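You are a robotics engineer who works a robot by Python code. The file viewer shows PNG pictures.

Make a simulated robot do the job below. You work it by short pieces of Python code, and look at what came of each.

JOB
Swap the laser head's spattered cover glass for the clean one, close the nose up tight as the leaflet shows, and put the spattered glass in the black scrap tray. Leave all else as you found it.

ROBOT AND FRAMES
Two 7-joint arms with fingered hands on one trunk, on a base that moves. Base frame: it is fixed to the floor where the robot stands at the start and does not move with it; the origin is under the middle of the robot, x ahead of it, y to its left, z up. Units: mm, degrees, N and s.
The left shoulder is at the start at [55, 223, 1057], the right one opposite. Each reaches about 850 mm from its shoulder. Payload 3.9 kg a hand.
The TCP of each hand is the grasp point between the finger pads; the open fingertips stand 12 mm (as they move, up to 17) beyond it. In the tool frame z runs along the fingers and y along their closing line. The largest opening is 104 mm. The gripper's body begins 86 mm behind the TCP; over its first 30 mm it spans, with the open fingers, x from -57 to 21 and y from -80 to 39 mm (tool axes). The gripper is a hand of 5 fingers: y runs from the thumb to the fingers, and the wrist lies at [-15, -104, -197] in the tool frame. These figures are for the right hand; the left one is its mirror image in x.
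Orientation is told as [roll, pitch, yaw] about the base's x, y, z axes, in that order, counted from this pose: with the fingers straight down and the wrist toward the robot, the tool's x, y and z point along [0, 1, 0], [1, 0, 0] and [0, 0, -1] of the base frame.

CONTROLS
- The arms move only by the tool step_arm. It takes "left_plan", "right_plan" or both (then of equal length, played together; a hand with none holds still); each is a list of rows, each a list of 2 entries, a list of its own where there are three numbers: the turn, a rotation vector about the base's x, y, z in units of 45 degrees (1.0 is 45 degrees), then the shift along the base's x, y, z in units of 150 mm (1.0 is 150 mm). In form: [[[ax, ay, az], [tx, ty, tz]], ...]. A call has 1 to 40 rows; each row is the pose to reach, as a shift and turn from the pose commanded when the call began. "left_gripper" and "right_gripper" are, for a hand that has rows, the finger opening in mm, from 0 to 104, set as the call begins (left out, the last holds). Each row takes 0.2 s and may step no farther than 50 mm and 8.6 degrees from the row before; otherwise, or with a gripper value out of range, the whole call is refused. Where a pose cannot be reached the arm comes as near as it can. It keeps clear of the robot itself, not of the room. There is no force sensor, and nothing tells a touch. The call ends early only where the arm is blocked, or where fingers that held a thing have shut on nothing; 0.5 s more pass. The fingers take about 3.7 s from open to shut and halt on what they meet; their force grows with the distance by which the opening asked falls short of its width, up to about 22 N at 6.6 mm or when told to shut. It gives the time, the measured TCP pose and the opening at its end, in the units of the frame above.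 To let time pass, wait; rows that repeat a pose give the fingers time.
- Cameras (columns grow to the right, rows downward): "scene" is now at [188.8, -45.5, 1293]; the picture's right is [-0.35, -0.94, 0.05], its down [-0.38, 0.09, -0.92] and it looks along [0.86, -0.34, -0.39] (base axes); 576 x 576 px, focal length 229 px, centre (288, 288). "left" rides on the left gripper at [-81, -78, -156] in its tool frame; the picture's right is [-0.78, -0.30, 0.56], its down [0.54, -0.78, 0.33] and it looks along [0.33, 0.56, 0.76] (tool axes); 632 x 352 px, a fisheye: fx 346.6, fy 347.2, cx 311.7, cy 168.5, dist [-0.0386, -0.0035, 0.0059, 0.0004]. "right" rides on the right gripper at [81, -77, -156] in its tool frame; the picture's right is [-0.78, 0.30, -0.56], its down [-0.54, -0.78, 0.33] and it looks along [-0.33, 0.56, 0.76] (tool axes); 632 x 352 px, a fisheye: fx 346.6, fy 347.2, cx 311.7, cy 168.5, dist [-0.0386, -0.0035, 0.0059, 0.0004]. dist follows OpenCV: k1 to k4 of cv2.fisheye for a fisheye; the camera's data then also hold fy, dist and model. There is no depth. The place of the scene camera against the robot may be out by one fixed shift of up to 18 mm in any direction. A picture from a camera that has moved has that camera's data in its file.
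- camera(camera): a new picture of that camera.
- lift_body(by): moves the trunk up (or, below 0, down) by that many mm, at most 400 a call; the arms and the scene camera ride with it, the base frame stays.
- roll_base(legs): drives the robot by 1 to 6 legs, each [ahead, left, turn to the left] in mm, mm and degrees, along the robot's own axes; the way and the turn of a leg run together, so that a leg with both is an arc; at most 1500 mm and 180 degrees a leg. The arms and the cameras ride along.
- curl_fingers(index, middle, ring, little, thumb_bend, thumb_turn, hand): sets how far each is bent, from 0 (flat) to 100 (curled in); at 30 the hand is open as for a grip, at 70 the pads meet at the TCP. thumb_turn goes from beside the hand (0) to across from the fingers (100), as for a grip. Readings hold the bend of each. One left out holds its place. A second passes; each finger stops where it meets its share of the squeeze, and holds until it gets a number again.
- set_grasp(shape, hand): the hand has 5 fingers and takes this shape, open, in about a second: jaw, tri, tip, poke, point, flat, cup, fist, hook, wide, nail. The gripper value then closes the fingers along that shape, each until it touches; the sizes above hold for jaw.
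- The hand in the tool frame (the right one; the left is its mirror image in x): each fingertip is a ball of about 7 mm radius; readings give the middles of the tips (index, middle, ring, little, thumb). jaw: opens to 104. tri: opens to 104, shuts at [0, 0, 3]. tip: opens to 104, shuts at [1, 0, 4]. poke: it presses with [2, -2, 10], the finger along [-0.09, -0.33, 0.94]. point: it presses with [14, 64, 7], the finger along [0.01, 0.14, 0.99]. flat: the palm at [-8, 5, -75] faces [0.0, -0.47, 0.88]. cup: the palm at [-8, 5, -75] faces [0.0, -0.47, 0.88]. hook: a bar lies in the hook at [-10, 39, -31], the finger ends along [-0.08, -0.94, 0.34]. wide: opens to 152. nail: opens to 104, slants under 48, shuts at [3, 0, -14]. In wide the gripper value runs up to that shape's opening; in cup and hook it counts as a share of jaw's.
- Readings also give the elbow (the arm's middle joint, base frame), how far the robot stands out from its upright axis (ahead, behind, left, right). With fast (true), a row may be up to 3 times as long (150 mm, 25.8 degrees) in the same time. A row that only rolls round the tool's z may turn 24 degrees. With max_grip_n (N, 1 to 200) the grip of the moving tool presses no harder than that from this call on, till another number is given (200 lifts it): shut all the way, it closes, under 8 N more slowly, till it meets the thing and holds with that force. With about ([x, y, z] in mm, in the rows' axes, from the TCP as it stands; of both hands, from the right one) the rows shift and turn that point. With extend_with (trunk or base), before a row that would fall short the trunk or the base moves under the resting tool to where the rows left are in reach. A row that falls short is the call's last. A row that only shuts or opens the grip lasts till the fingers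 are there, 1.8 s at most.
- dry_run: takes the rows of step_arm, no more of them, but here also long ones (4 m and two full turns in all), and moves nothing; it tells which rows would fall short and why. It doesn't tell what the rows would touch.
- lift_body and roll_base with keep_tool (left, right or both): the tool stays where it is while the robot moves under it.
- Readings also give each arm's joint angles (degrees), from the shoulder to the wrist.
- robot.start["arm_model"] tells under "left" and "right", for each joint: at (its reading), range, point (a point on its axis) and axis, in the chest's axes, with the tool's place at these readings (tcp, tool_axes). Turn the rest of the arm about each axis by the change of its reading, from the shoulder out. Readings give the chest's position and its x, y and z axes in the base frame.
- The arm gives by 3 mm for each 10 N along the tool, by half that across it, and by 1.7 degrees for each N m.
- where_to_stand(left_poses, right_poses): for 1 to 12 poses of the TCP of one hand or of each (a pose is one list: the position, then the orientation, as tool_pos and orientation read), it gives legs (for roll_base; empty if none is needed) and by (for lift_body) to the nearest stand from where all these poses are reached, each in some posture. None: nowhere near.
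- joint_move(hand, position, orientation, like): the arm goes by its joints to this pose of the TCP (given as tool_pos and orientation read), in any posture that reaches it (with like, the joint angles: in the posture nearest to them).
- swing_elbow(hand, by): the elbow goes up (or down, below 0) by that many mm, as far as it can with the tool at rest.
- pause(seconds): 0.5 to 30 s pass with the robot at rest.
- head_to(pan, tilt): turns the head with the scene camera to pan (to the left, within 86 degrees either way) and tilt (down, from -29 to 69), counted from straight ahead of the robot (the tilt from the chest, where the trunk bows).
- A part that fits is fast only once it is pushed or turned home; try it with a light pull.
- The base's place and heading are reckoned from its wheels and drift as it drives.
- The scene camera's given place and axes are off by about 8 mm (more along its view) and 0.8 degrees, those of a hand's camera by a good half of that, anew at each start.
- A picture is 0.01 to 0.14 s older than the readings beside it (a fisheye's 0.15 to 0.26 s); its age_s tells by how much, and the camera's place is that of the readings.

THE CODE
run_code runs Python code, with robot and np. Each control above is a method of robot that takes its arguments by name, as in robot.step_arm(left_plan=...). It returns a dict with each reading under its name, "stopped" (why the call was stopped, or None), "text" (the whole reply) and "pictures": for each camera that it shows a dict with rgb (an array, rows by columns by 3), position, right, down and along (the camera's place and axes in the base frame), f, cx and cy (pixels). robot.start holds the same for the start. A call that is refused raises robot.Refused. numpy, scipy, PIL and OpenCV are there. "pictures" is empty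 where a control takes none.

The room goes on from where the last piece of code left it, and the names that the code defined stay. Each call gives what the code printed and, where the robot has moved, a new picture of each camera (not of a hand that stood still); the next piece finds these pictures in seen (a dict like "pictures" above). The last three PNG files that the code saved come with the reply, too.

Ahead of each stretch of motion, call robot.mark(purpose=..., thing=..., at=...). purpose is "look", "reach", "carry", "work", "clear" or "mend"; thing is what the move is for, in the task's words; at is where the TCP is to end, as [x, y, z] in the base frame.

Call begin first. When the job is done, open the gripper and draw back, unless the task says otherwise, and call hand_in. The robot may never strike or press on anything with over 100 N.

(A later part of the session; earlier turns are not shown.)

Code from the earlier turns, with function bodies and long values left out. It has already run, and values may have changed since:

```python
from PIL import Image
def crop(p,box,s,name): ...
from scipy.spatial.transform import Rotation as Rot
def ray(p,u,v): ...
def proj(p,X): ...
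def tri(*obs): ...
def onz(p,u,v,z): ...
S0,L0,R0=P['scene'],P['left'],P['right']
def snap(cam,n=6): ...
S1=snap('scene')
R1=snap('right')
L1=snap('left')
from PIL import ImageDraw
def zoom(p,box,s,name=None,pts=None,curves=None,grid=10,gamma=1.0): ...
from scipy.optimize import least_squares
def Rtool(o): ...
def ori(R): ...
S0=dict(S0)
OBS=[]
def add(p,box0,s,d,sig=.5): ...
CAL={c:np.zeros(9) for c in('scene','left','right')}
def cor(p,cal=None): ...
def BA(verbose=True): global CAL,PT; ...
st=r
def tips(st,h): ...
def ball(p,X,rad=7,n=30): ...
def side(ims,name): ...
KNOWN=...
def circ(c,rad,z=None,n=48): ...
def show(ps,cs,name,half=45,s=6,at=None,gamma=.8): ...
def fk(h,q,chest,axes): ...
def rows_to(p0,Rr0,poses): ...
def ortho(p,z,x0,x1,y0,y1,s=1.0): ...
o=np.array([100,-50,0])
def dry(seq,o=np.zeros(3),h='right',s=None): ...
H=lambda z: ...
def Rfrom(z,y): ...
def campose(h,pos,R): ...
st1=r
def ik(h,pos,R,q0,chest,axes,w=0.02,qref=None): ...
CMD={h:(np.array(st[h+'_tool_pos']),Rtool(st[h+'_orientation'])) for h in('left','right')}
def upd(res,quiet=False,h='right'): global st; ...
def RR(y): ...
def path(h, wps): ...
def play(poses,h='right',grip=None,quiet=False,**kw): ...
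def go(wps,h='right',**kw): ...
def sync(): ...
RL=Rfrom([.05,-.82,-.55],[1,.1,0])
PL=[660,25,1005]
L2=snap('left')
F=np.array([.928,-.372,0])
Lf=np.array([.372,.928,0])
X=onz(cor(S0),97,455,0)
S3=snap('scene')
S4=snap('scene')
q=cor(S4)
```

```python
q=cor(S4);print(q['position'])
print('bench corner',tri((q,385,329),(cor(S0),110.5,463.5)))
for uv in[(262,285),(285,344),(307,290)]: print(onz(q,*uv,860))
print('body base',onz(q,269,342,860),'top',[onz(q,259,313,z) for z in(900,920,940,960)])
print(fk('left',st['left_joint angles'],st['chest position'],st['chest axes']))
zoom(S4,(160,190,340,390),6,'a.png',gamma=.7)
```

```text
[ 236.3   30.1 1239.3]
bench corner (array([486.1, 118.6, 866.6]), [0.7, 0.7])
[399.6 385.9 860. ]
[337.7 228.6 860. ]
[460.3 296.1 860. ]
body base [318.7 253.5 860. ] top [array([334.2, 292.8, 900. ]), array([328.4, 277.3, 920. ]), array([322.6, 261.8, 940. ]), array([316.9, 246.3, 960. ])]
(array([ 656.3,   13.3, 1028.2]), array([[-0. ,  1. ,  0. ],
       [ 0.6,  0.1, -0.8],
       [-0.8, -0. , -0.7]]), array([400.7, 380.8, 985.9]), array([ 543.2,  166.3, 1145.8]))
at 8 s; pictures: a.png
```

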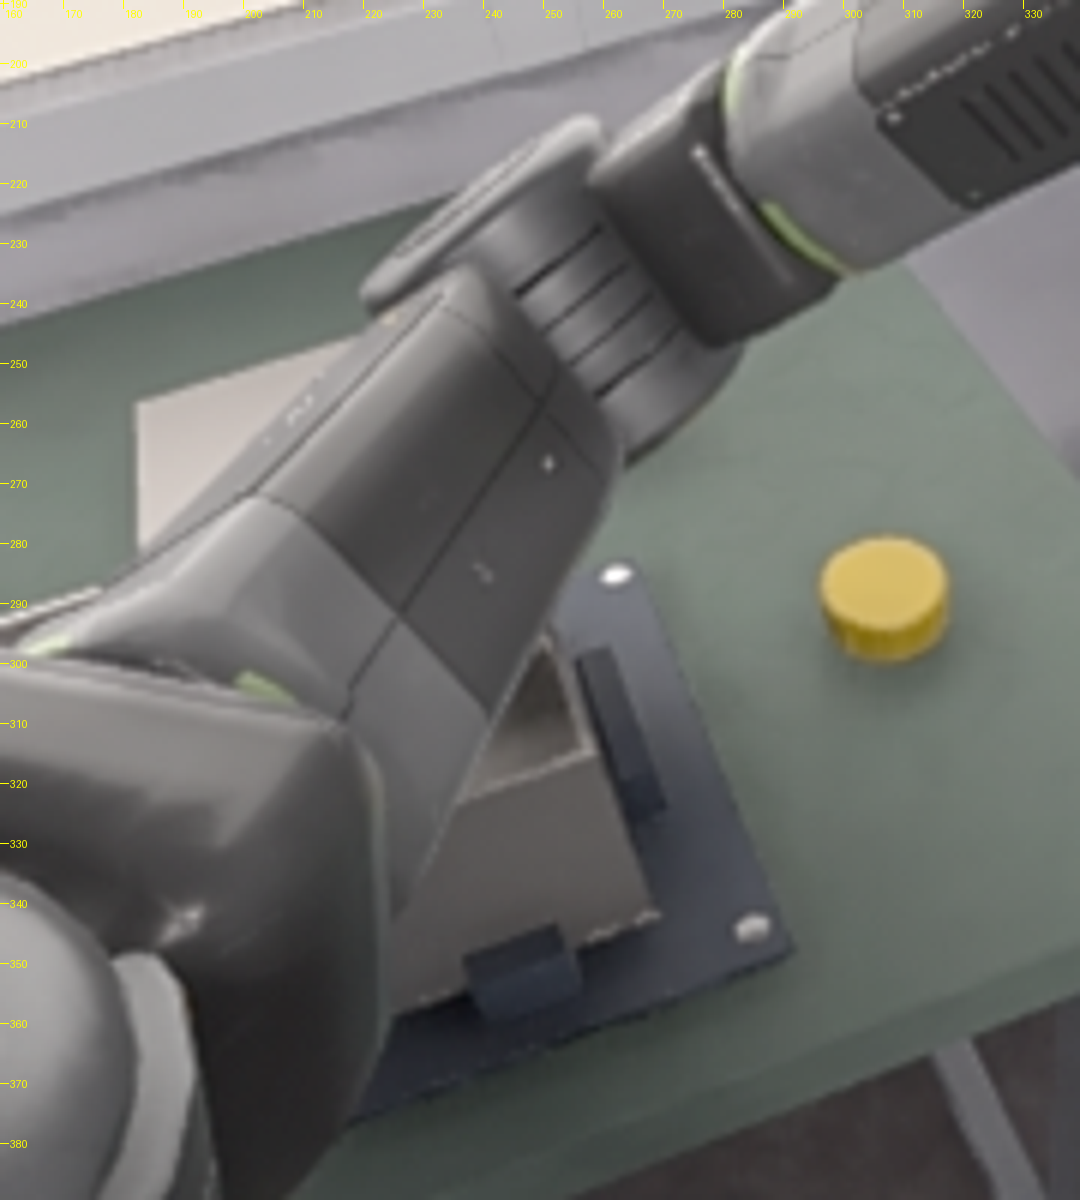

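```python
robot.mark(purpose='mend',thing='left elbow clear of the side bench',at=st['left_tool_pos'])
upd(robot.swing_elbow(hand='left',by=140),h='left');print(st['left_elbow']);sync()
S5=snap('scene')
zoom(S5,(100,200,340,400),5,'a.png',gamma=.7)
```

```text
t 9.4 [656.2, 10.1, 1027.8] [-49.1, 0.5, 3.7] gap 103.7 q [118.7, 50.6, -97.9, 109.4, 80.4, -37.9, 90.9] 
 tips [[-6.4, 58.2, 2.9], [10.7, 59.2, 4.3], [27.9, 60.0, -0.2], [42.7, 57.3, -18.9], [1.3, -59.6, 2.7]] chest [116.6, -52.7, 1061.6]
[366.7, 408.6, 1126.9]
at 9 s; pictures: scene, a.png
```

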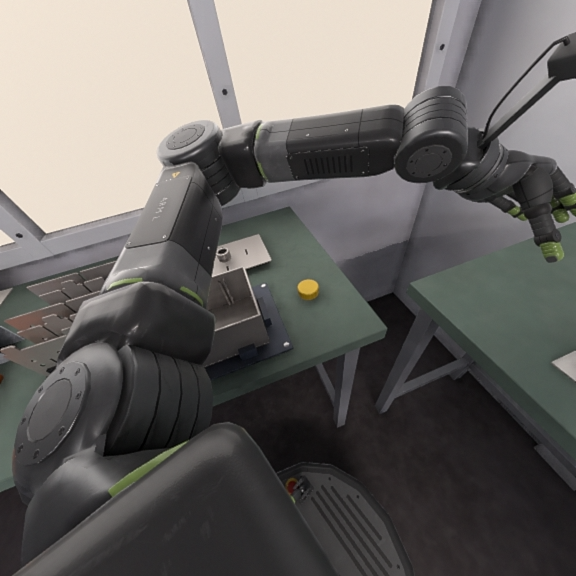

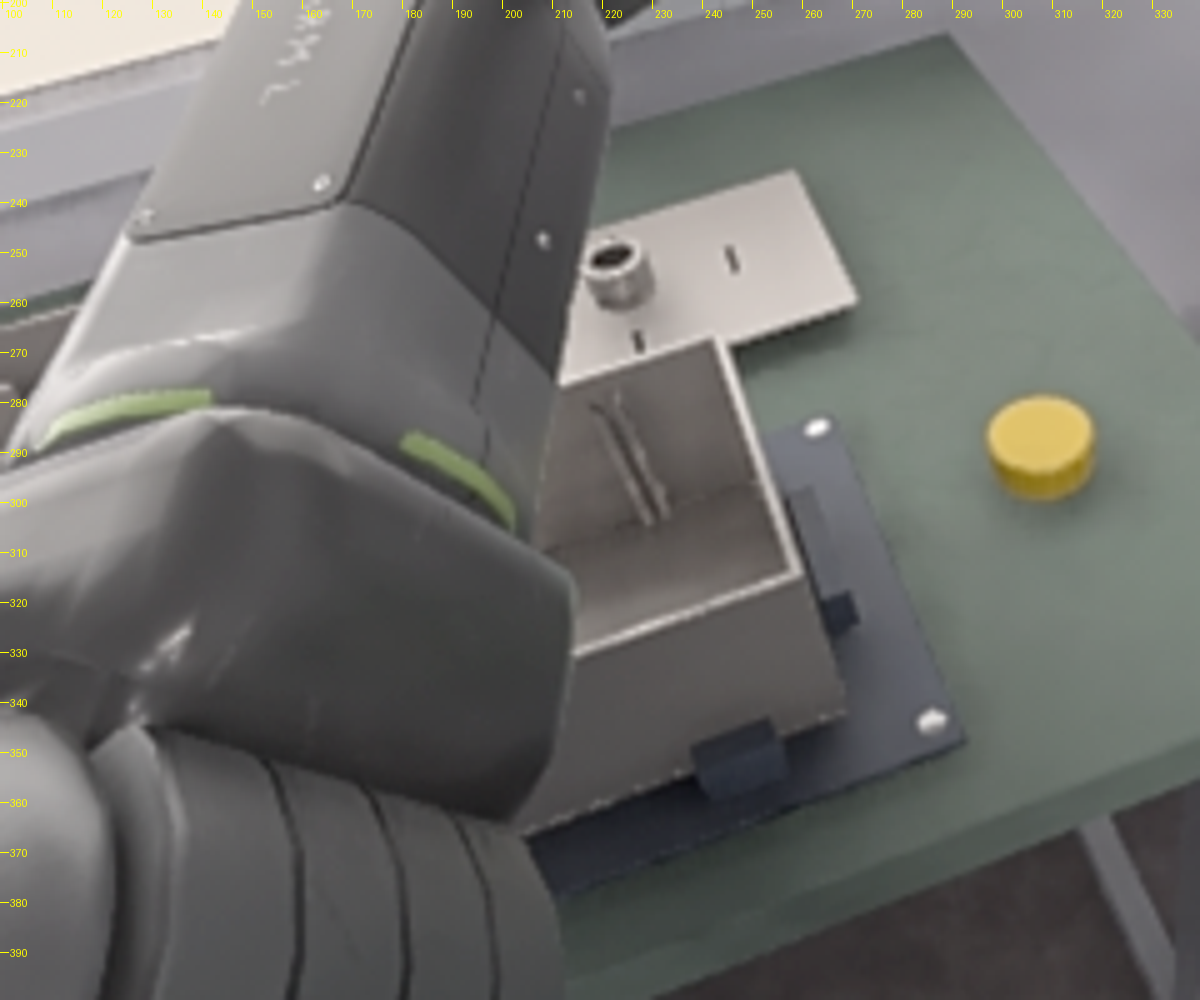

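```python
robot.mark(purpose='reach',thing='knurled nut',at=[570,-320,1130])
upd(robot.head_to(pan=-32,tilt=32),True)
S6=snap('scene');L6=snap('left');R6=snap('right')
upd(robot.joint_move(hand='right',position=[570,-320,1130],orientation=[0,0,-10],like=[135,57,-85,105,90,-98,58]));print(st['right_elbow'])
CMD['right']=(np.array([570,-320,1130.]),RR(-10))
upd(robot.set_grasp(shape='tri',hand='right'));print(st['right_bend'])
def snapall(n=6):
    out=[snap(c,n) for c in('scene','left','right')]
    for p in out: p['st']=st
    return out
S7,L7,R7=snapall()
zoom(R7,(0,0,400,352),3,'a.png',grid=20,gamma=.8)
zoom(L6,(350,130,632,352),4,'b.png',gamma=.8)
zoom(R6,(30,0,330,200),4,'c.png',gamma=.8)
```

```text
Traceback (most recent call last):
  File "code16", line 5, in <module>
    upd(robot.joint_move(hand='right',position=[570,-320,1130],orientation=[0,0,-10],like=[135,57,-85,105,90,-98,58]));print(st['right_elbow'])
        ~~~~~~~~~~~~~~~~^^^^^^^^^^^^^^^^^^^^^^^^^^^^^^^^^^^^^^^^^^^^^^^^^^^^^^^^^^^^^^^^^^^^^^^^^^^^^^^^^^^^^^^^^^^^^
Refused: it found no way there; nothing moved
at 11 s; pictures: scene
```

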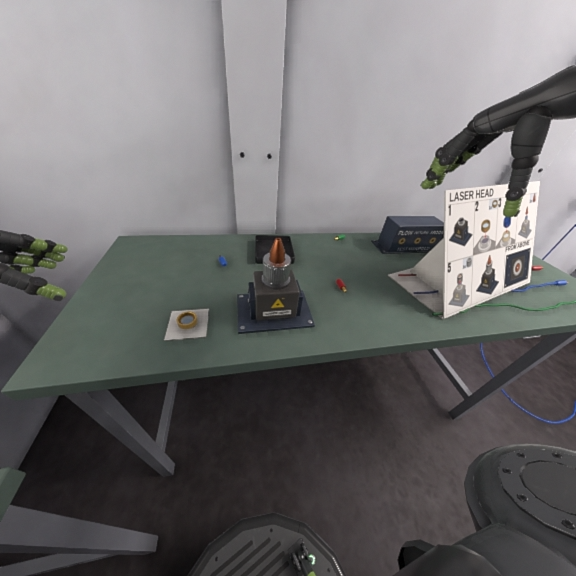

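```python
ch=np.array(st['chest position']);ax=st['chest axes'];qa=np.array(st['right_joint angles'])
print(cor(S6)['position'])
for pos,y,qr in(([570,-320,1130],-10,[135,57,-85,105,90,-98,58]),([570,-330,1110],0,[115,60,-70,105,95,-95,45]),([550,-370,1110],10,[100,65,-55,105,100,-95,30]),([550,-380,1110],20,[90,70,-40,100,110,-95,15])):
    qb,e,el=ik('right',np.array(pos),RR(y),np.array(qr,float),ch,ax,qref=np.array(qr,float));print(pos,y,qb,e,el)
    for t in(.25,.5,.75,1):
        p,R,el,wr=fk('right',qa+(qb-qa)*t,ch,ax);print('   ',p,ori(R),el,wr)
```

```text
[ 259.2 -115.7 1250.9]
[570, -320, 1130] -10 [136.6  55.7 -85.2 105.4  88.1 -99.6  57.2] 0.00039533565472171605 [ 312.3 -533.4 1179.9]
    [ 441.1 -521.  1097. ] [15.   2.2 -5.1] [  99.6 -594.1 1101.5] [ 338.4 -577.6 1287.5]
    [ 498.9 -463.2 1071.4] [20.1  5.9 -3.9] [ 182.7 -600.4 1068.3] [ 408.2 -539.2 1261.3]
    [ 546.2 -384.  1087.2] [14.   6.8 -4.1] [ 266.6 -579.2 1098.9] [ 460.5 -440.3 1286. ]
    [ 570. -320. 1130.] [  0.   0. -10.] [ 312.3 -533.4 1179.9] [ 464.6 -316.7 1327.2]
[570, -330, 1110] 0 [122.1  59.4 -69.6 107.3  85.7 -99.9  46.2] 0.0017461653103042964 [ 319.5 -546.4 1134.2]
    [ 438.5 -523.7 1101. ] [11.4  1.4 -3.4] [  97.2 -592.6 1108.3] [ 335.9 -571.3 1294. ]
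    [ 491.  -477.3 1071. ] [15.6  3.7 -1.7] [ 172.  -601.2 1068.8] [ 396.9 -542.  1263.3]
    [ 539.9 -404.7 1077.1] [11.4  4.1  0.5] [ 255.5 -585.1 1078.6] [ 449.8 -459.3 1274.4]
    [ 570. -330. 1110.] [0. 0. 0.] [ 319.5 -546.4 1134.2] [ 465.6 -345.  1307.3]
[550, -370, 1110] 10 [ 110.5   65.   -53.4  106.7   88.6 -101.9   30.5] 0.0024765817893779006 [ 301.2 -564.2 1098.1]
    [ 431.4 -526.1 1111.6] [ 8.   0.4 -0.7] [  92.4 -590.3 1116.3] [ 328.  -567.3 1305.7]
    [ 473.3 -494.1 1083.8] [11.3  1.3  2.4] [ 156.  -601.4 1073.9] [ 375.7 -551.4 1276.7]
    [ 517.6 -437.6 1084.3] [8.6 1.5 6.7] [ 231.8 -592.4 1067.3] [ 424.  -493.2 1279.7]
    [ 550. -370. 1110.] [ 0. -0. 10.] [ 301.2 -564.2 1098.1] [ 449.8 -402.9 1307.3]
[550, -380, 1110] 20 [ 102.7   64.3  -43.3  103.2   91.  -103.1   18.4] 0.004688934288899483 [ 306.9 -563.3 1080.3]
    [ 431.8 -526.6 1116.9] [ 6.7 -0.2  1.9] [  94.8 -590.3 1118.5] [ 328.2 -568.  1310.7]
    [ 472.1 -499.  1090.4] [ 9.5 -0.1  7.1] [ 158.  -601.4 1074.2] [ 374.1 -558.8 1282.4]
    [ 515.8 -447.  1088.5] [ 7.3  0.  13.7] [ 233.8 -592.1 1060.7] [ 423.9 -510.6 1282.2]
    [ 550. -380. 1110.] [ 0. -0. 20.] [ 306.9 -563.3 1080.3] [ 457.1 -429.8 1307.3]
at 11 s; pictures: none, as the robot has not moved
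```

```python
robot.mark(purpose='reach',thing='knurled nut',at=[555,-360,1110])
upd(robot.joint_move(hand='right',position=[555,-360,1110],orientation=[0,0,5],like=[114,64,-59,107,88,-101,37]));print(st['right_elbow'])
CMD['right']=(np.array([555,-360,1110.]),RR(5))
upd(robot.set_grasp(shape='tri',hand='right'));print(st['right_bend'])
def snapall(n=6):
    out=[snap(c,n) for c in('scene','left','right')]
    for p in out: p['st']=st
    return out
S7,L7,R7=snapall()
zoom(R7,(0,0,400,352),3,'a.png',grid=20,gamma=.8)
zoom(L7,(350,130,632,352),4,'b.png',gamma=.8)
zoom(R6,(30,0,330,200),4,'c.png',gamma=.8)
```

```text
t 14.8 [554.8, -360.0, 1110.4] [0.0, -0.2, 4.8] gap 103.6 q [122.4, 65.2, -68.6, 107.9, 89.4, -98.1, 37.8] 
 tips [[5.4, 58.3, 3.6], [-11.2, 58.6, 3.8], [-27.8, 59.2, -0.2], [-42.4, 56.8, -18.7], [-0.1, -58.5, 2.3]] chest [116.3, -51.9, 1062.1]
[290.6, -564.6, 1123.5]
t 15.7 [554.7, -359.9, 1110.4] [0.0, -0.2, 4.8] gap 102.3 q [122.5, 65.1, -68.6, 107.9, 89.4, -98.1, 37.8] 
 tips [[8.7, 56.9, 3.6], [-8.5, 59.2, 3.8], [-24.6, -6.7, -50.2], [-37.5, -9.2, -56.1], [-0.1, -59.6, 1.7]] chest [116.3, -51.9, 1062.1]
[31.0, 30.0, 92.0, 92.0, 30.0, 97.0]
at 16 s; pictures: scene, right, a.png, b.png, c.png
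```

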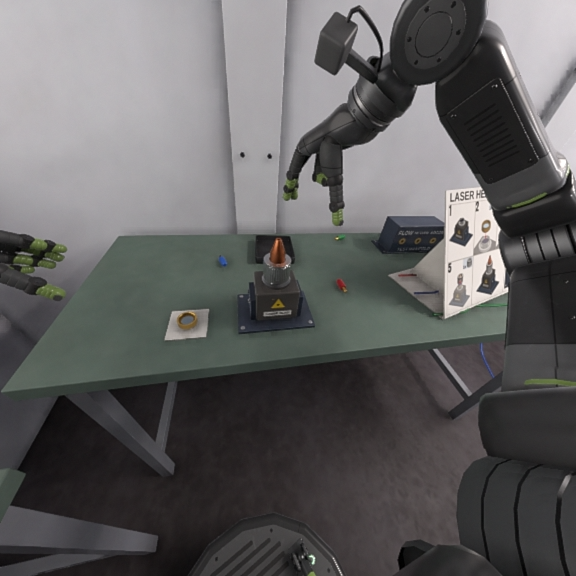

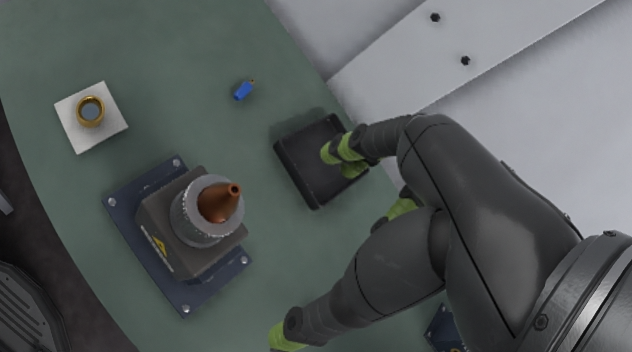

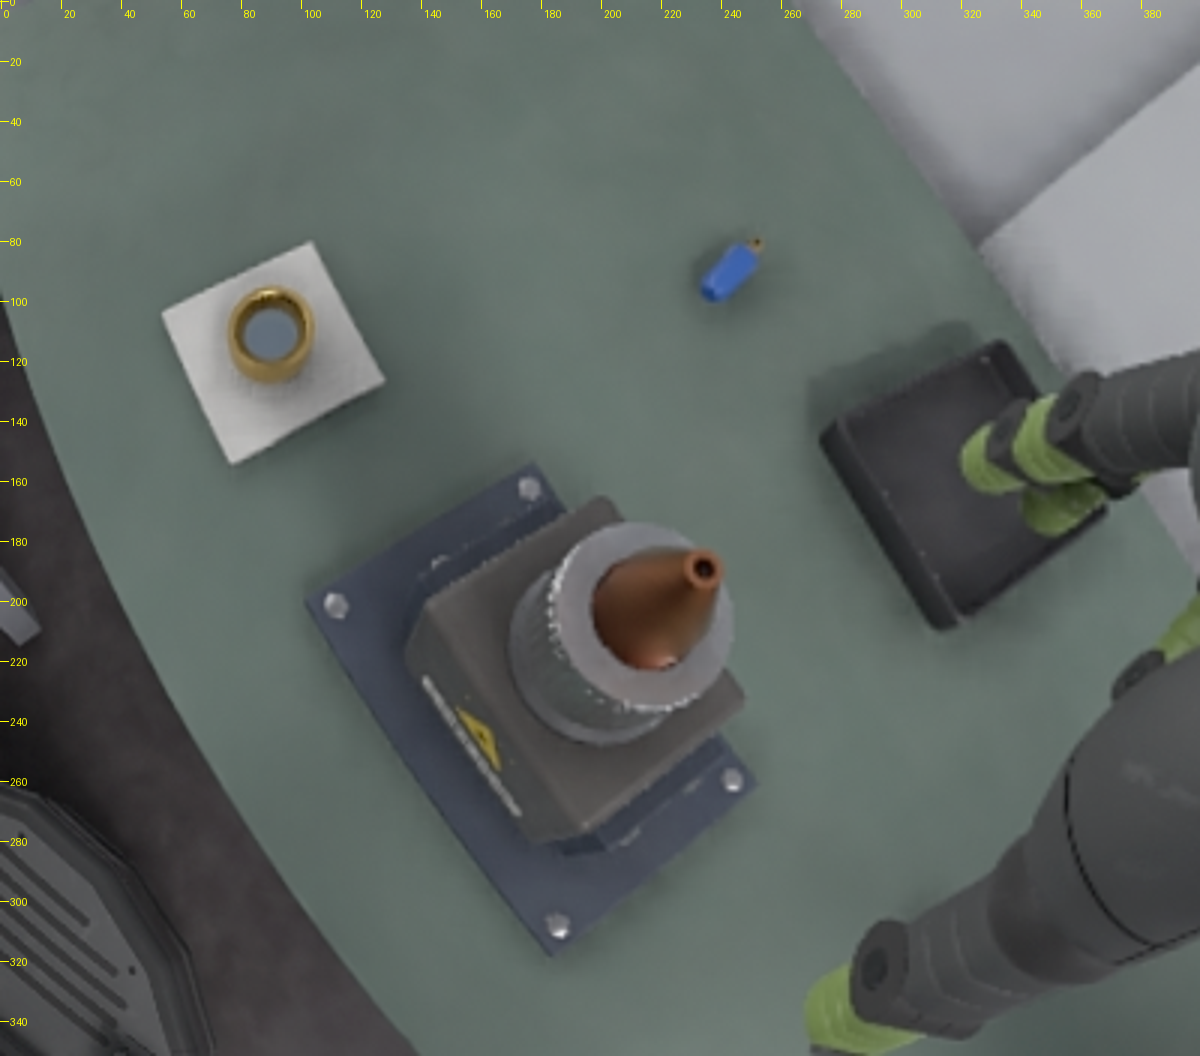

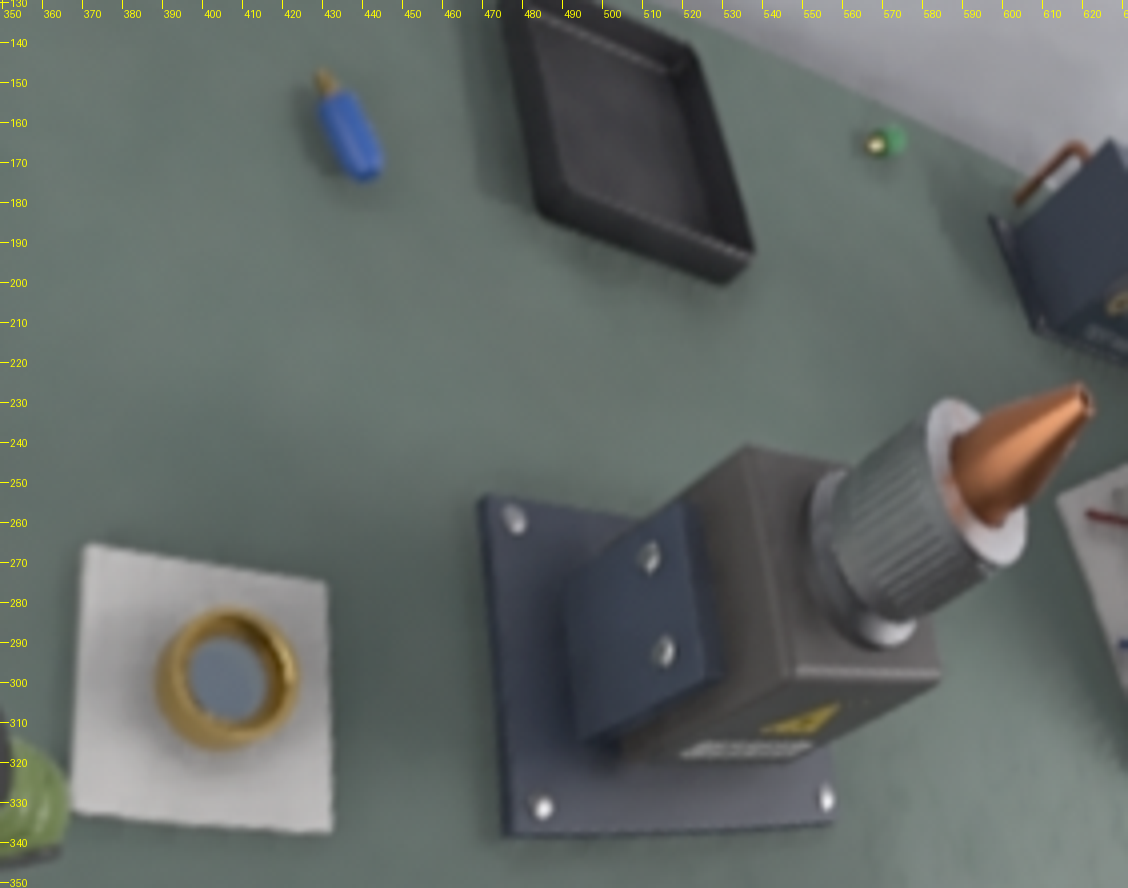

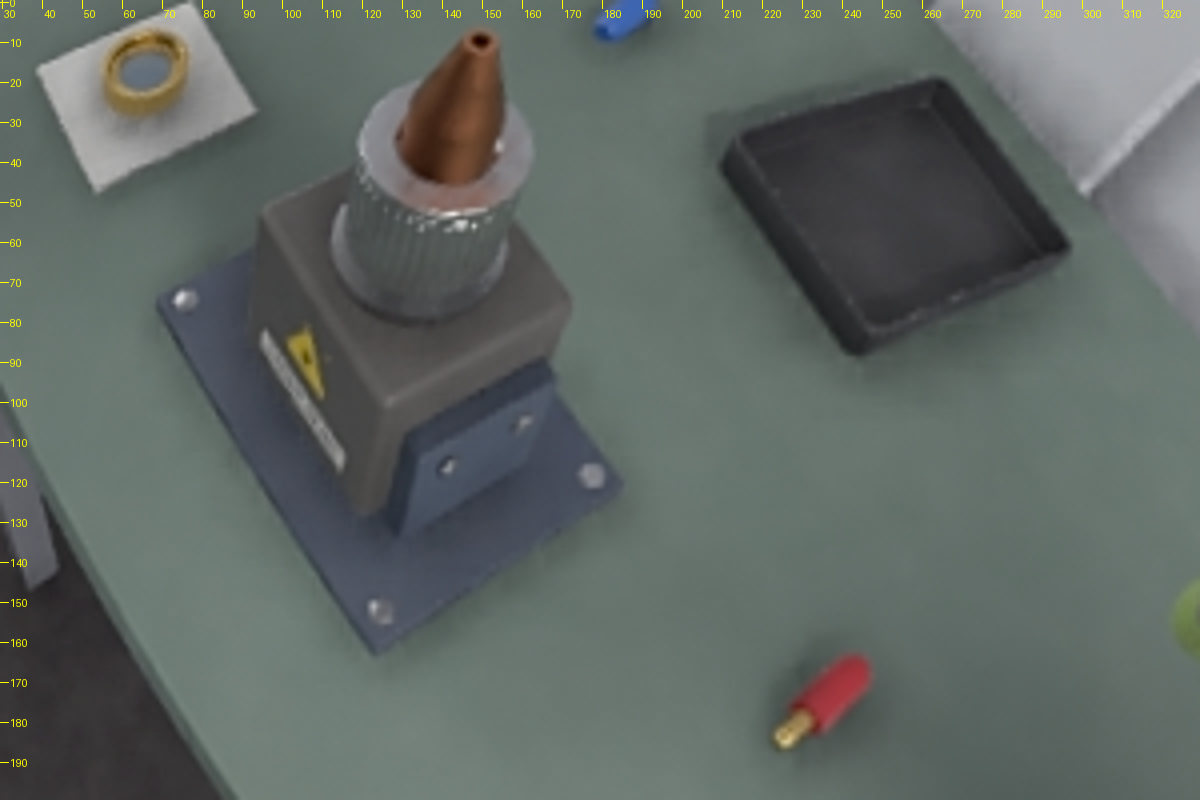

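```python
add(R7,(0,0),3,dict(tip=(703,569),bBL=(529,488),bFL=(336,606),bFR=(559,926),bBR=(732,780),tBL=(311,241),tBR=(386,381),tFR=(232,466),tFL=(160,314),blue=(729,273)))
add(L7,(350,130),4,dict(tip=(1083,399),bBL=(515,519),bFL=(542,807),bFR=(826,798),tBL=(85,542),tBR=(328,581),tFR=(333,834),tFL=(69,812),blue=(351,136),green=(875,145)))
add(R6,(30,0),4,dict(tip=(481,41),bFL=(185,299),bFR=(380,610),bBR=(592,475),tBR=(258,110),tFR=(97,192),tFL=(35,69),red=(786,738),dot=(307,357)))
for p in(S0,S1,L1,R1): p['ep']=0
def cor(p,cal=None,dp=None,ep=None):
    e=(cal or CAL)[p['cam']]
    A=np.stack([p['right'],p['down'],p['along']],1); U,_,Vt=np.linalg.svd(A); A=U@Vt
    B=A@Rot.from_rotvec(np.radians(e[:3])).as_matrix();pos=np.array(p['position'])+A@e[3:6]+e[6:9]
    dp=p.get('dp') if dp is None else dp
    if dp is not None:
        M=Rot.from_rotvec(np.radians(dp[:3])).as_matrix();c=pos+B[:,2]*(0 if p['cam']=='scene' else 190)
        B=M@B;pos=c+M@(pos-c)+dp[3:]
    if p.get('ep')==0:
        ep=EP if ep is None else ep
        M=Rot.from_euler('z',ep[2],degrees=True).as_matrix();B=M@B;pos=M@pos+[ep[0],ep[1],0]
    q=dict(p); q['position']=pos; q['right'],q['down'],q['along']=B.T
    return q
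EP=np.zeros(3)
def BA(verbose=True):
    global CAL,PT,EP
    names=sorted({o[1] for o in OBS}); names=[n for n in names if sum(o[1]==n for o in OBS)>1]
    X0=[tri(*[(cor(o[0]),o[2],o[3]) for o in OBS if o[1]==n])[0] for n in names]
    cams=['scene','left','right'];pics=list({id(o[0]):o[0] for o in OBS}.values());N=len(names)
    per=[[o for o in OBS if o[0] is p and o[1] in names] for p in pics]
    pri={'scene':np.array([.6,.6,.6,5,5,8,8,8,8]),'left':np.array([.4,.4,.4,3,3,4,1,1,1]),'right':np.array([.4,.4,.4,3,3,4,.01,.01,.01])}
    def un(x): return {c:x[9*i:9*i+9] for i,c in enumerate(cams)},x[27:30],dict(zip(names,x[30:30+3*N].reshape(-1,3))),x[30+3*N:].reshape(-1,6)
    def f(x,show=False):
        cal,ep,pt,dps=un(x);r=[]
        for p,os_,dp in zip(pics,per,dps):
            e=proj(cor(p,cal,dp,ep),[pt[o[1]] for o in os_])-[o[2:4] for o in os_]
            r+=list((e/np.array([o[4] for o in os_])[:,None]).ravel());r+=list(dp/([.15,.15,.15,1,1,1] if p['cam']=='scene' else [.12,.12,.12,.4,.4,.4]))
            if show: print(p['cam'],'rms',round(float(np.sqrt((e**2).mean())),2),np.round(dp,2).tolist())
        for p,X,u,v,s in KNOWN:
            e=proj(cor(p,cal,np.zeros(6),np.zeros(3)),X)[0]-[u,v]; r+=list(e/s)
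        for c in cams: r+=list(cal[c]/pri[c])
        r+=list(ep/[5,5,.5])
        for g in(['bBL','bFL','bFR','bBR'],['tBL','tBR','tFR','tFL']):
            z=np.array([pt[n][2] for n in g]); r+=list((z-z.mean())/.2)
        r+=list((np.mean([pt[k] for k in('bBL','bFL','bFR','bBR')],0)-pt['tip'])[:2]/.3)
        return np.array(r)
    s=least_squares(f,np.concatenate([CAL[c] for c in cams]+[EP]+X0+[p.get('dp',np.zeros(6)) for p in pics]),loss='soft_l1',f_scale=2,x_scale='jac',max_nfev=30)
    CAL,EP,PT,dps=un(s.x)
    for p,dp in zip(pics,dps): p['dp']=dp
    if verbose:
        f(s.x,True); sd=np.sqrt(np.diag(np.linalg.inv(s.jac.T@s.jac))); print('cost',s.cost,len(s.fun),'ep',EP)
        for i,c in enumerate(cams): print(c,np.round(CAL[c],2).tolist(),sd[9*i:9*i+6])
        for i,n in enumerate(names): print(n,PT[n],sd[30+3*i:33+3*i])
BA()
C=np.mean([PT[k] for k in('bBL','bFL','bFR','bBR')],0);ZT=PT['tBL'][2];print(C,ZT)
for a,b in(('bBL','bBR'),('bFL','bFR'),('bBL','bFL'),('bBR','bFR'),('tBL','tBR'),('tBL','tFL')):print(np.linalg.norm(PT[a]-PT[b]))
zoom(S6,(435,170,555,325),7,'a.png',gamma=1.4)
```

```text
left rms 0.15 [-0.02, 0.04, 0.03, 0.04, -0.03, -0.01]
right rms 0.15 [-0.03, 0.02, 0.0, -0.05, 0.04, -0.02]
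scene rms 0.2 [0.0, -0.01, 0.01, 0.12, -0.26, -0.17]
scene rms 0.16 [0.03, 0.02, 0.02, -0.02, 0.19, 0.0]
right rms 0.21 [0.01, 0.0, -0.04, -0.1, 0.07, 0.02]
left rms 0.31 [0.01, -0.01, -0.0, -0.01, 0.02, -0.04]
right rms 0.26 [-0.03, -0.09, -0.02, 0.11, -0.08, 0.08]
cost 23.53425736210588 248 ep [ 0.1 -0.8  0. ]
scene [-0.85, 0.03, 0.2, 3.72, 1.54, 6.85, -7.6, 1.82, -3.21] [0.2 0.2 0.2 2.7 4.2 3.1]
left [-0.28, 0.34, 0.09, -0.5, -0.0, 0.09, 0.01, -0.12, -0.14] [0.2 0.2 0.1 1.2 1.1 1.5]
right [0.17, 0.49, 0.35, -7.69, -2.68, -2.26, -0.0, 0.0, -0.0] [0.2 0.1 0.1 0.8 0.7 1.4]
bBL [ 657.6 -265.2  859.9] [1.2 0.9 1.7]
bBR [ 602.4 -404.5  859.8] [1.2 1.  1.7]
bFL [ 564.6 -228.8  859.9] [1.1 0.8 1.6]
bFR [ 509.7 -368.1  859.8] [1.1 1.  1.6]
blue [ 821.2 -277.1  858.7] [1.9 1.2 2.1]
dot [ 546.8 -302.5  911.5] [1.2 0.9 1.7]
green [ 791.6 -694.9  856.6] [2.7 3.  2.9]
red [ 554.6 -518.   858.9] [1.8 1.4 2.6]
tBL [ 687.2 -110.5  853.6] [1.3 0.8 1.7]
tBR [ 657.7 -185.   853.7] [1.2 0.8 1.7]
tFL [611.9 -81.1 853.5] [1.1 0.8 1.7]
tFR [ 582.7 -156.3  853.6] [1.1 0.8 1.7]
tip [ 583.7 -316.8 1041.5] [1.  0.8 1.3]
[ 583.6 -316.7  859.9] 853.61581607422
149.90082572333318
149.70298477662905
99.88801381635056
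99.60882281666103
80.1491592768456
80.80874361064582
at 16 s; pictures: a.png
```

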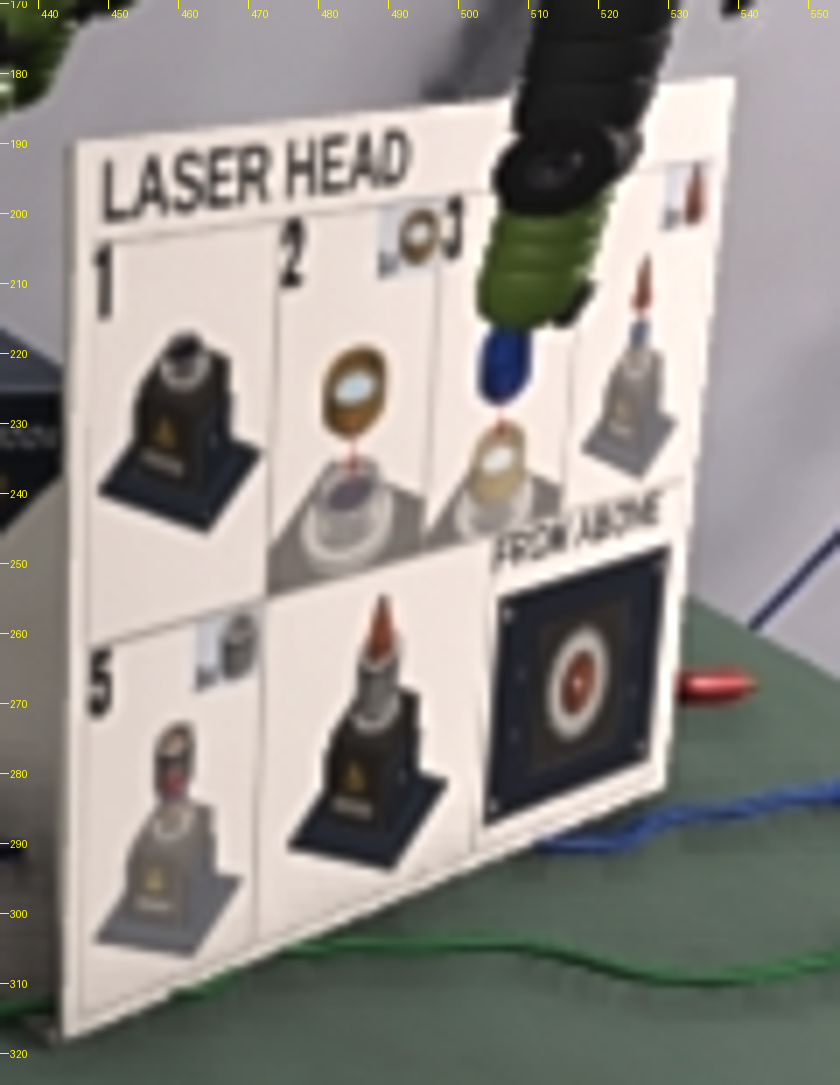

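```python
H=lambda z,dx=0,dy=0:np.array([C[0]+dx,C[1]+dy,z])
print(dry([(H(1075),-25),(H(1010),-60),(H(988),-70),(H(988),20),(H(988),120),(H(1080),110)]))
robot.mark(purpose='reach',thing='knurled nut',at=H(988).tolist())
go([(H(1075),-25,25),(H(1015),-55,20),(H(988),-70,12)],grip=76);print(st['right_elbow'])
S8,L8,R8=snapall()
cs=[circ(C,26.5,997),circ(C,26.5,961),circ(C,30,953),circ(C,4.5,PT['tip'][2])]
q=cor(R8);zoom(q,(150,100,450,352),4,'a.png',curves=[proj(q,c) for c in cs],pts=proj(q,list(PT.values())),gamma=.8)
show([L8,S8],cs,'b.png')
```

```text
every row is in reach
t 18.4 [584.1, -315.4, 988.7] [0.0, 0.1, -69.9] gap 76.4 q [138.9, 39.9, -116.7, 108.0, 89.2, -105.5, 126.7] 
 tips [[9.1, 44.8, 3.3], [-8.4, 45.3, 4.2], [-24.8, -7.1, -55.4], [-37.0, -9.1, -61.4], [-0.5, -45.0, 2.9]] chest [117.1, -51.8, 1062.4]
 err [0.5 1.3 0.7] [0.1 0.  0.1]
[362.3, -470.6, 1217.3]
at 18 s; pictures: scene, right, a.png, b.png
```

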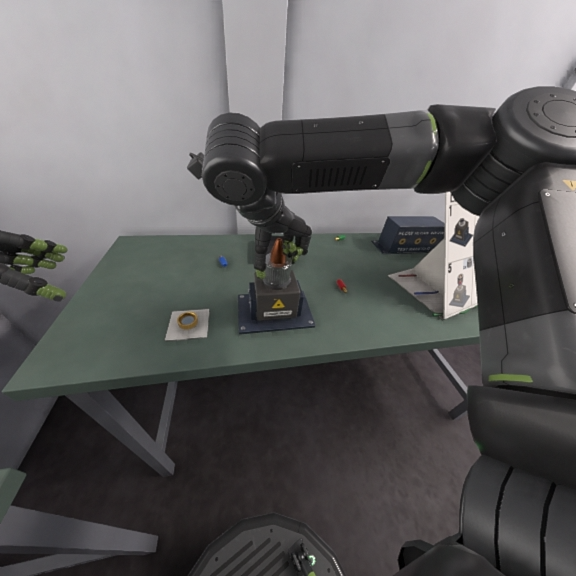

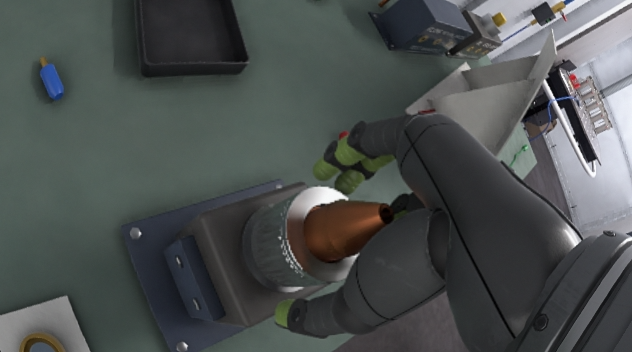

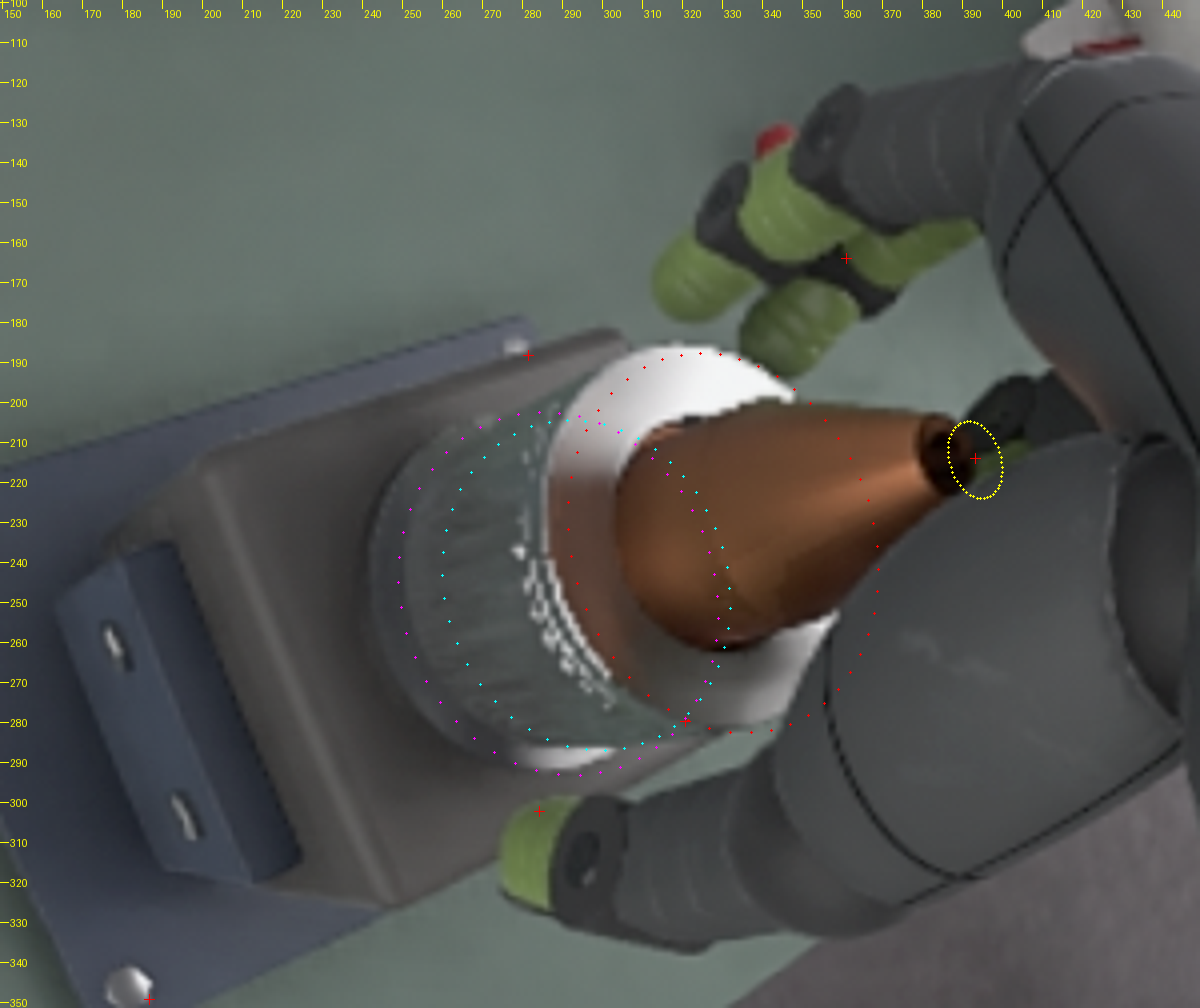

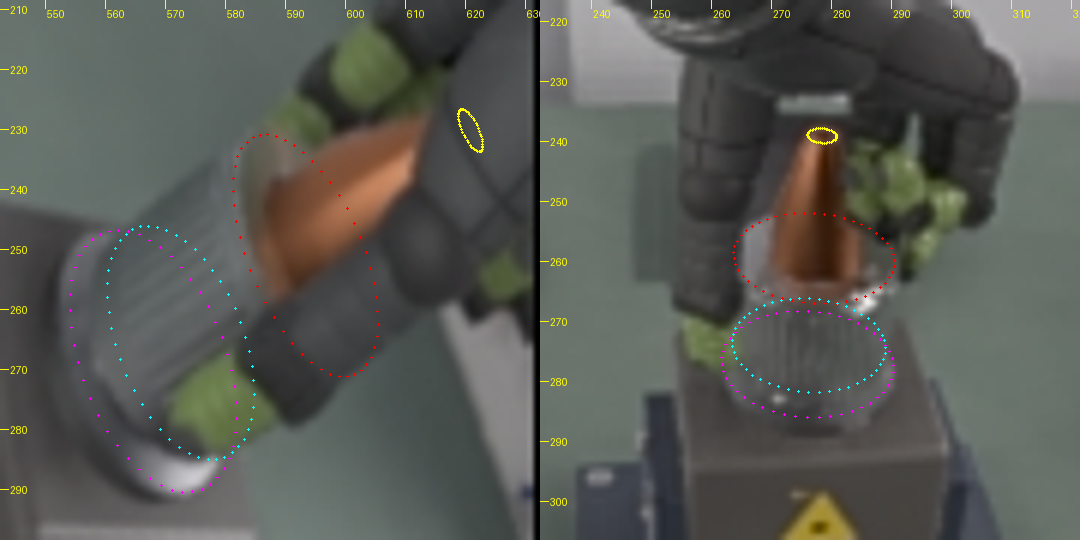

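```python
def tiles(p,names,name,half=12,s=12):
    q=cor(p);ims=[];info={}
    for n in names:
        u,v=np.round(proj(q,PT[n])[0]).astype(int)
        if not(-5<u<p['rgb'].shape[1]+5 and -5<v<p['rgb'].shape[0]+5): continue
        im=zoom(q,(u-half,v-half,u+half,v+half),s,pts=proj(q,PT[n]),grid=5,gamma=.7);ImageDraw.Draw(im).text((100,270),n,fill=(255,255,255));ims.append(im)
    W=2*half*s;out=Image.new('RGB',(W*4,W*((len(ims)+3)//4)))
    for i,im in enumerate(ims): out.paste(im,(W*(i%4),W*(i//4)))
    out.save(name)
tiles(R8,['tip','bBL','bFL','bBR','tBL','tBR','blue'],'a.png')
q=cor(R8);zoom(q,(260,130,400,340),5,'b.png',curves=[ball(q,X) for X in tips(st,'right')])
print(fk('right',st['right_joint angles'],st['chest position'],st['chest axes'])[0],st['robot x, y, heading'],st['left_tool_pos'],st['left_orientation'])
for p in(R7,R8):
    s_=p['st'];Rt=Rtool(s_['right_orientation']);print(Rt.T@(p['position']-s_['right_tool_pos']),np.round(Rt.T@p['along'],4).tolist(),fk('right',s_['right_joint angles'],s_['chest position'],s_['chest axes'])[0]-s_['right_tool_pos'])
```

```text
[ 583.7 -314.3  990.1] [102.1, -54.6, -0.1] [656.8, 12.0, 1026.6] [-49.2, 0.3, 3.6]
[  79.7  -76.3 -156.1] [-0.3332, 0.5545, 0.7625] [-0.6  3.   1.7]
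[  81.7  -77.3 -155.2] [-0.3334, 0.5573, 0.7604] [-0.4  1.1  1.4]
at 18 s; pictures: a.png, b.png
```

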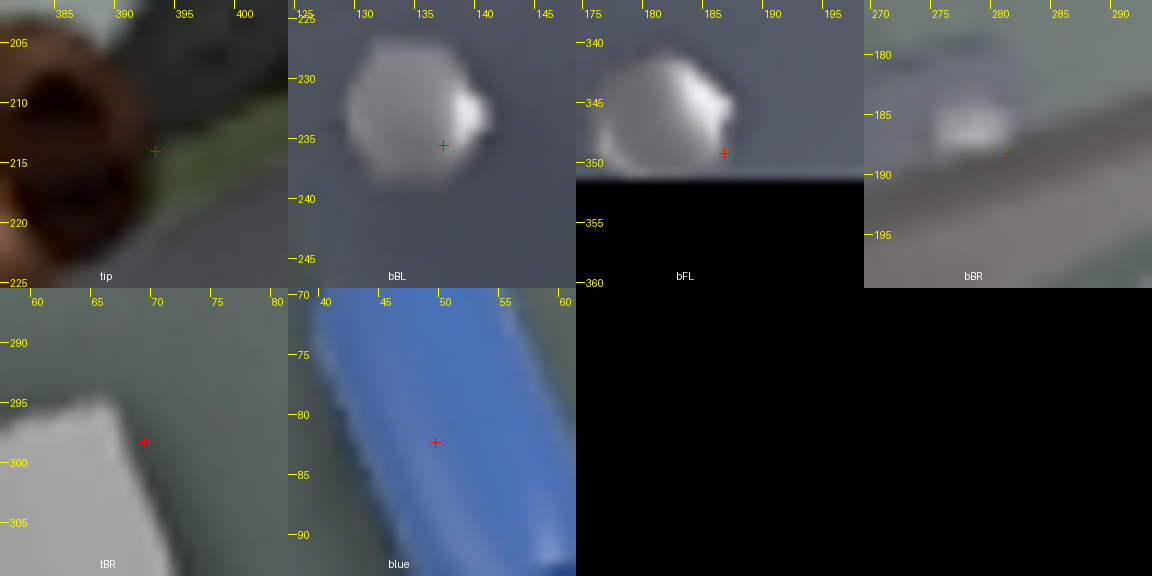

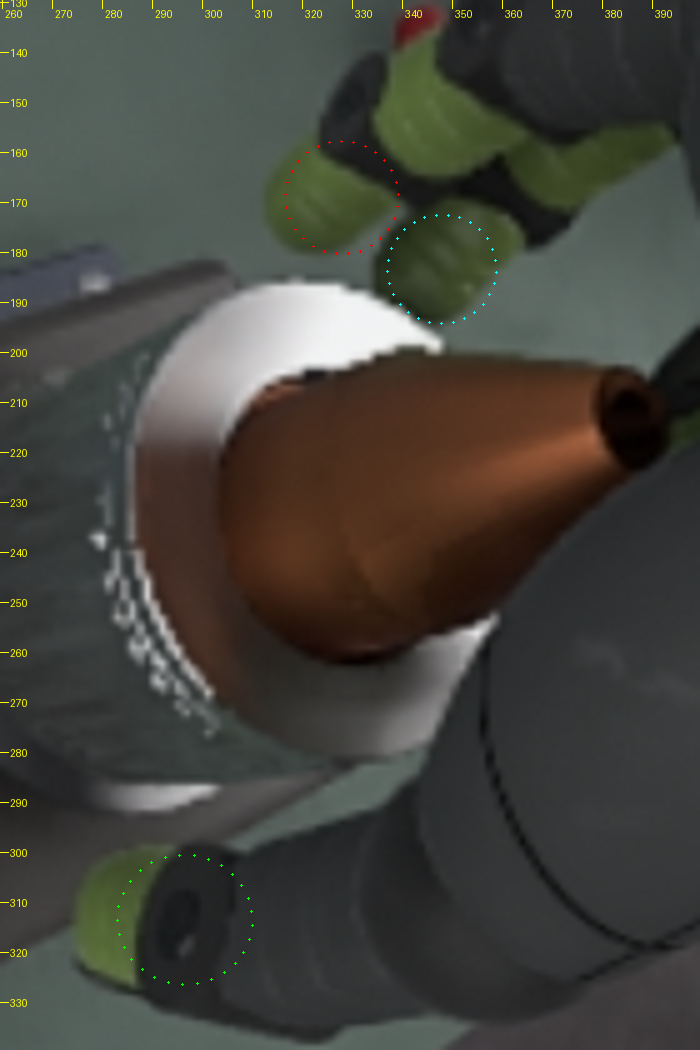

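```python
def orth(A): U,_,Vt=np.linalg.svd(A);return U@Vt
axes=lambda p:orth(np.stack([p['right'],p['down'],p['along']],1))
MA={'right':orth(sum(Rtool(s_['right_orientation']).T@axes(p) for p,s_ in((R0,robot.start),(R1,st1),(R7,R7['st']),(R8,R8['st'])))),
    'left':orth(sum(Rtool(s_['left_orientation']).T@axes(p) for p,s_ in((L0,robot.start),(L1,st1),(L7,R7['st']),(L8,R8['st']))))}
for h,ps in(('right',((R0,robot.start),(R1,st1),(R7,R7['st']),(R8,R8['st']))),('left',((L0,robot.start),(L1,st1),(L7,R7['st']),(L8,R8['st'])))):
    for p,s_ in ps: print(h,Rtool(s_[h+'_orientation']).T@(p['position']-s_[h+'_tool_pos']))
MP={'right':np.array([81,-77,-156.]),'left':np.array([-81,-78,-156.])}
TC={h:dict(p,position=MP[h],right=MA[h][:,0],down=MA[h][:,1],along=MA[h][:,2],dp=None,ep=None) for h,p in(('right',R1),('left',L1))}
def toolpose(p):
    h=p['cam'];R=axes(p)@MA[h].T;return np.array(p['position'])-R@MP[h],R
def intool(p): q=cor(TC[p['cam']]);q['rgb']=p['rgb'];return q
print(toolpose(R8)[0],ori(toolpose(R8)[1]),toolpose(R7)[0],ori(toolpose(R7)[1]))
print([robot.camera(camera='right')['pictures']['right']['position'] for i in range(3)],R8['position'],seen['right']['position'])
fr,fl=st1['right_fingertips'],st1['left_fingertips'];f8=st['right_fingertips']
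KNOWN=[(TC['right'],fr[0],332.5,154.5,2),(TC['right'],fr[1],352.5,167.8,2),(TC['right'],fr[2],374,178.3,2),(TC['right'],fr[4],281.5,335.5,4),
(TC['right'],f8[0],323,169.3,2),(TC['right'],f8[1],345,183,2),(TC['right'],f8[4],288,313,4),
(TC['left'],fl[0],295,147,2),(TC['left'],fl[1],276,161.5,2),(TC['left'],fl[2],253,171.5,2),(TC['left'],fl[4],351,329,4)]+KNOWN[-4:]
add(R8,(.5,.5),1,dict(tip=(385.7,213.2),bBL=(135,232.8),bFL=(181.7,346.4),tBR=(66.8,294.8),blue=(51.5,82)))
OBS[-1]=OBS[-1][:4]+(2,)
BA()
C=np.mean([PT[k] for k in('bBL','bFL','bFR','bBR')],0);ZT=PT['tBL'][2];print(C,ZT)
q=intool(R8)
for z in(-51,-53,-55):print(onz(q,385.7,213.2,z))
```

```text
right [  79.6  -77.4 -157.8]
right [  79.4  -77.4 -158. ]
right [  79.7  -76.3 -156.1]
right [  81.7  -77.3 -155.2]
left [ -81.2  -77.8 -156.2]
left [ -81.   -77.7 -156.2]
left [ -81.1  -78.7 -157.1]
left [ -82.2  -77.8 -156.5]
[ 584.8 -315.3  988.1] [ -0.   -0.1 -69.9] [ 555.4 -361.2 1110.4] [-0.  -0.1  4.8]
[array([ 634.4, -215. , 1144. ]), array([ 634.4, -215. , 1144. ]), array([ 634.4, -215. , 1144. ])] [ 634.4 -215.  1144. ] [ 634.4 -215.  1144. ]
left rms 0.17 [-0.06, 0.06, 0.03, 0.03, -0.07, 0.03]
right rms 0.16 [0.0, 0.01, 0.0, -0.05, 0.07, 0.0]
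scene rms 0.2 [0.01, -0.0, 0.02, 0.14, -0.18, -0.18]
scene rms 0.17 [0.02, 0.03, 0.01, -0.04, 0.19, 0.04]
right rms 0.26 [0.06, -0.04, -0.09, -0.15, 0.38, -0.25]
left rms 0.33 [0.05, -0.03, -0.0, 0.04, 0.11, -0.09]
right rms 0.29 [-0.04, -0.1, -0.07, 0.06, -0.15, 0.01]
right rms 0.91 [0.06, 0.09, 0.14, 0.05, -0.32, 0.33]
cost 29.608636528693047 270 ep [-0.1 -0.5 -0. ]
scene [-0.87, 0.02, 0.17, 3.89, 1.51, 7.06, -7.63, 2.06, -3.05] [0.2 0.2 0.2 2.7 4.2 3.1]
left [-0.29, 0.34, 0.08, -0.93, -0.69, 0.92, 0.06, -0.1, -0.13] [0.2 0.2 0.2 1.3 1.  1.3]
right [0.06, 0.43, 0.22, -5.48, -3.27, -2.19, -0.0, -0.0, 0.0] [0.1 0.1 0.1 0.7 0.7 1.1]
bBL [ 659.3 -266.4  857.9] [0.7 0.7 1.2]
bBR [ 603.9 -406.3  857.9] [0.7 0.7 1.2]
bFL [ 566.  -229.5  857.9] [0.7 0.6 1.1]
bFR [ 510.7 -369.7  857.9] [0.7 0.7 1.2]
blue [ 823.5 -278.4  856.8] [1.5 1.1 1.8]
dot [ 548.  -303.7  909.9] [0.9 0.7 1.3]
green [ 794.  -698.3  854.3] [2.3 2.7 2.5]
red [ 556.  -520.5  856.7] [1.6 1.1 2.4]
tBL [ 688.9 -110.9  851.8] [1.  0.8 1.2]
tBR [ 659.3 -185.7  851.9] [0.8 0.7 1.2]
tFL [613.3 -81.3 851.7] [0.9 0.8 1.2]
tFR [ 583.9 -156.8  851.8] [0.8 0.7 1.2]
tip [ 585.1 -318.  1040.4] [0.5 0.5 0.8]
[ 585.  -318.   857.9] 851.8146794627237
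[ -1.4   2.7 -51. ]
[  0.3   1.2 -53. ]
[  2.   -0.3 -55. ]
at 18 s; pictures: none, as the robot has not moved
```

```python
C=np.array([584.8,-317.8,858.])
robot.mark(purpose='reach',thing='knurled nut',at=H(986).tolist())
go([(H(986,0,-.5),-70)]*3,grip=0,max_grip_n=200);print(st['right_bend'])
S9,L9,R9=snapall();print(toolpose(R9)[0],ori(toolpose(R9)[1]))
side([zoom(R9,(230,140,420,340),4,gamma=.8),zoom(L9,(540,210,632,310),7,gamma=.8)],'a.png')
```

```text
t 19.5 [583.3, -317.8, 987.7] [0.0, 0.1, -69.9] gap 52.5 q [138.8, 40.1, -116.9, 107.9, 88.9, -105.3, 126.4] 
 tips [[8.6, 33.3, 4.4], [-8.7, 31.0, 4.0], [-24.8, -7.1, -55.4], [-37.0, -9.1, -61.4], [-0.1, -34.5, 2.1]] chest [117.1, -52.0, 1062.3]
 err [-1.5  0.5  1.7] [0.1 0.  0.1]
[50.0, 52.0, 95.0, 96.0, 48.0, 100.0]
[ 585.4 -318.7  987.6] [ -0.1  -0.  -69.9]
at 20 s; pictures: scene, right, a.png
```

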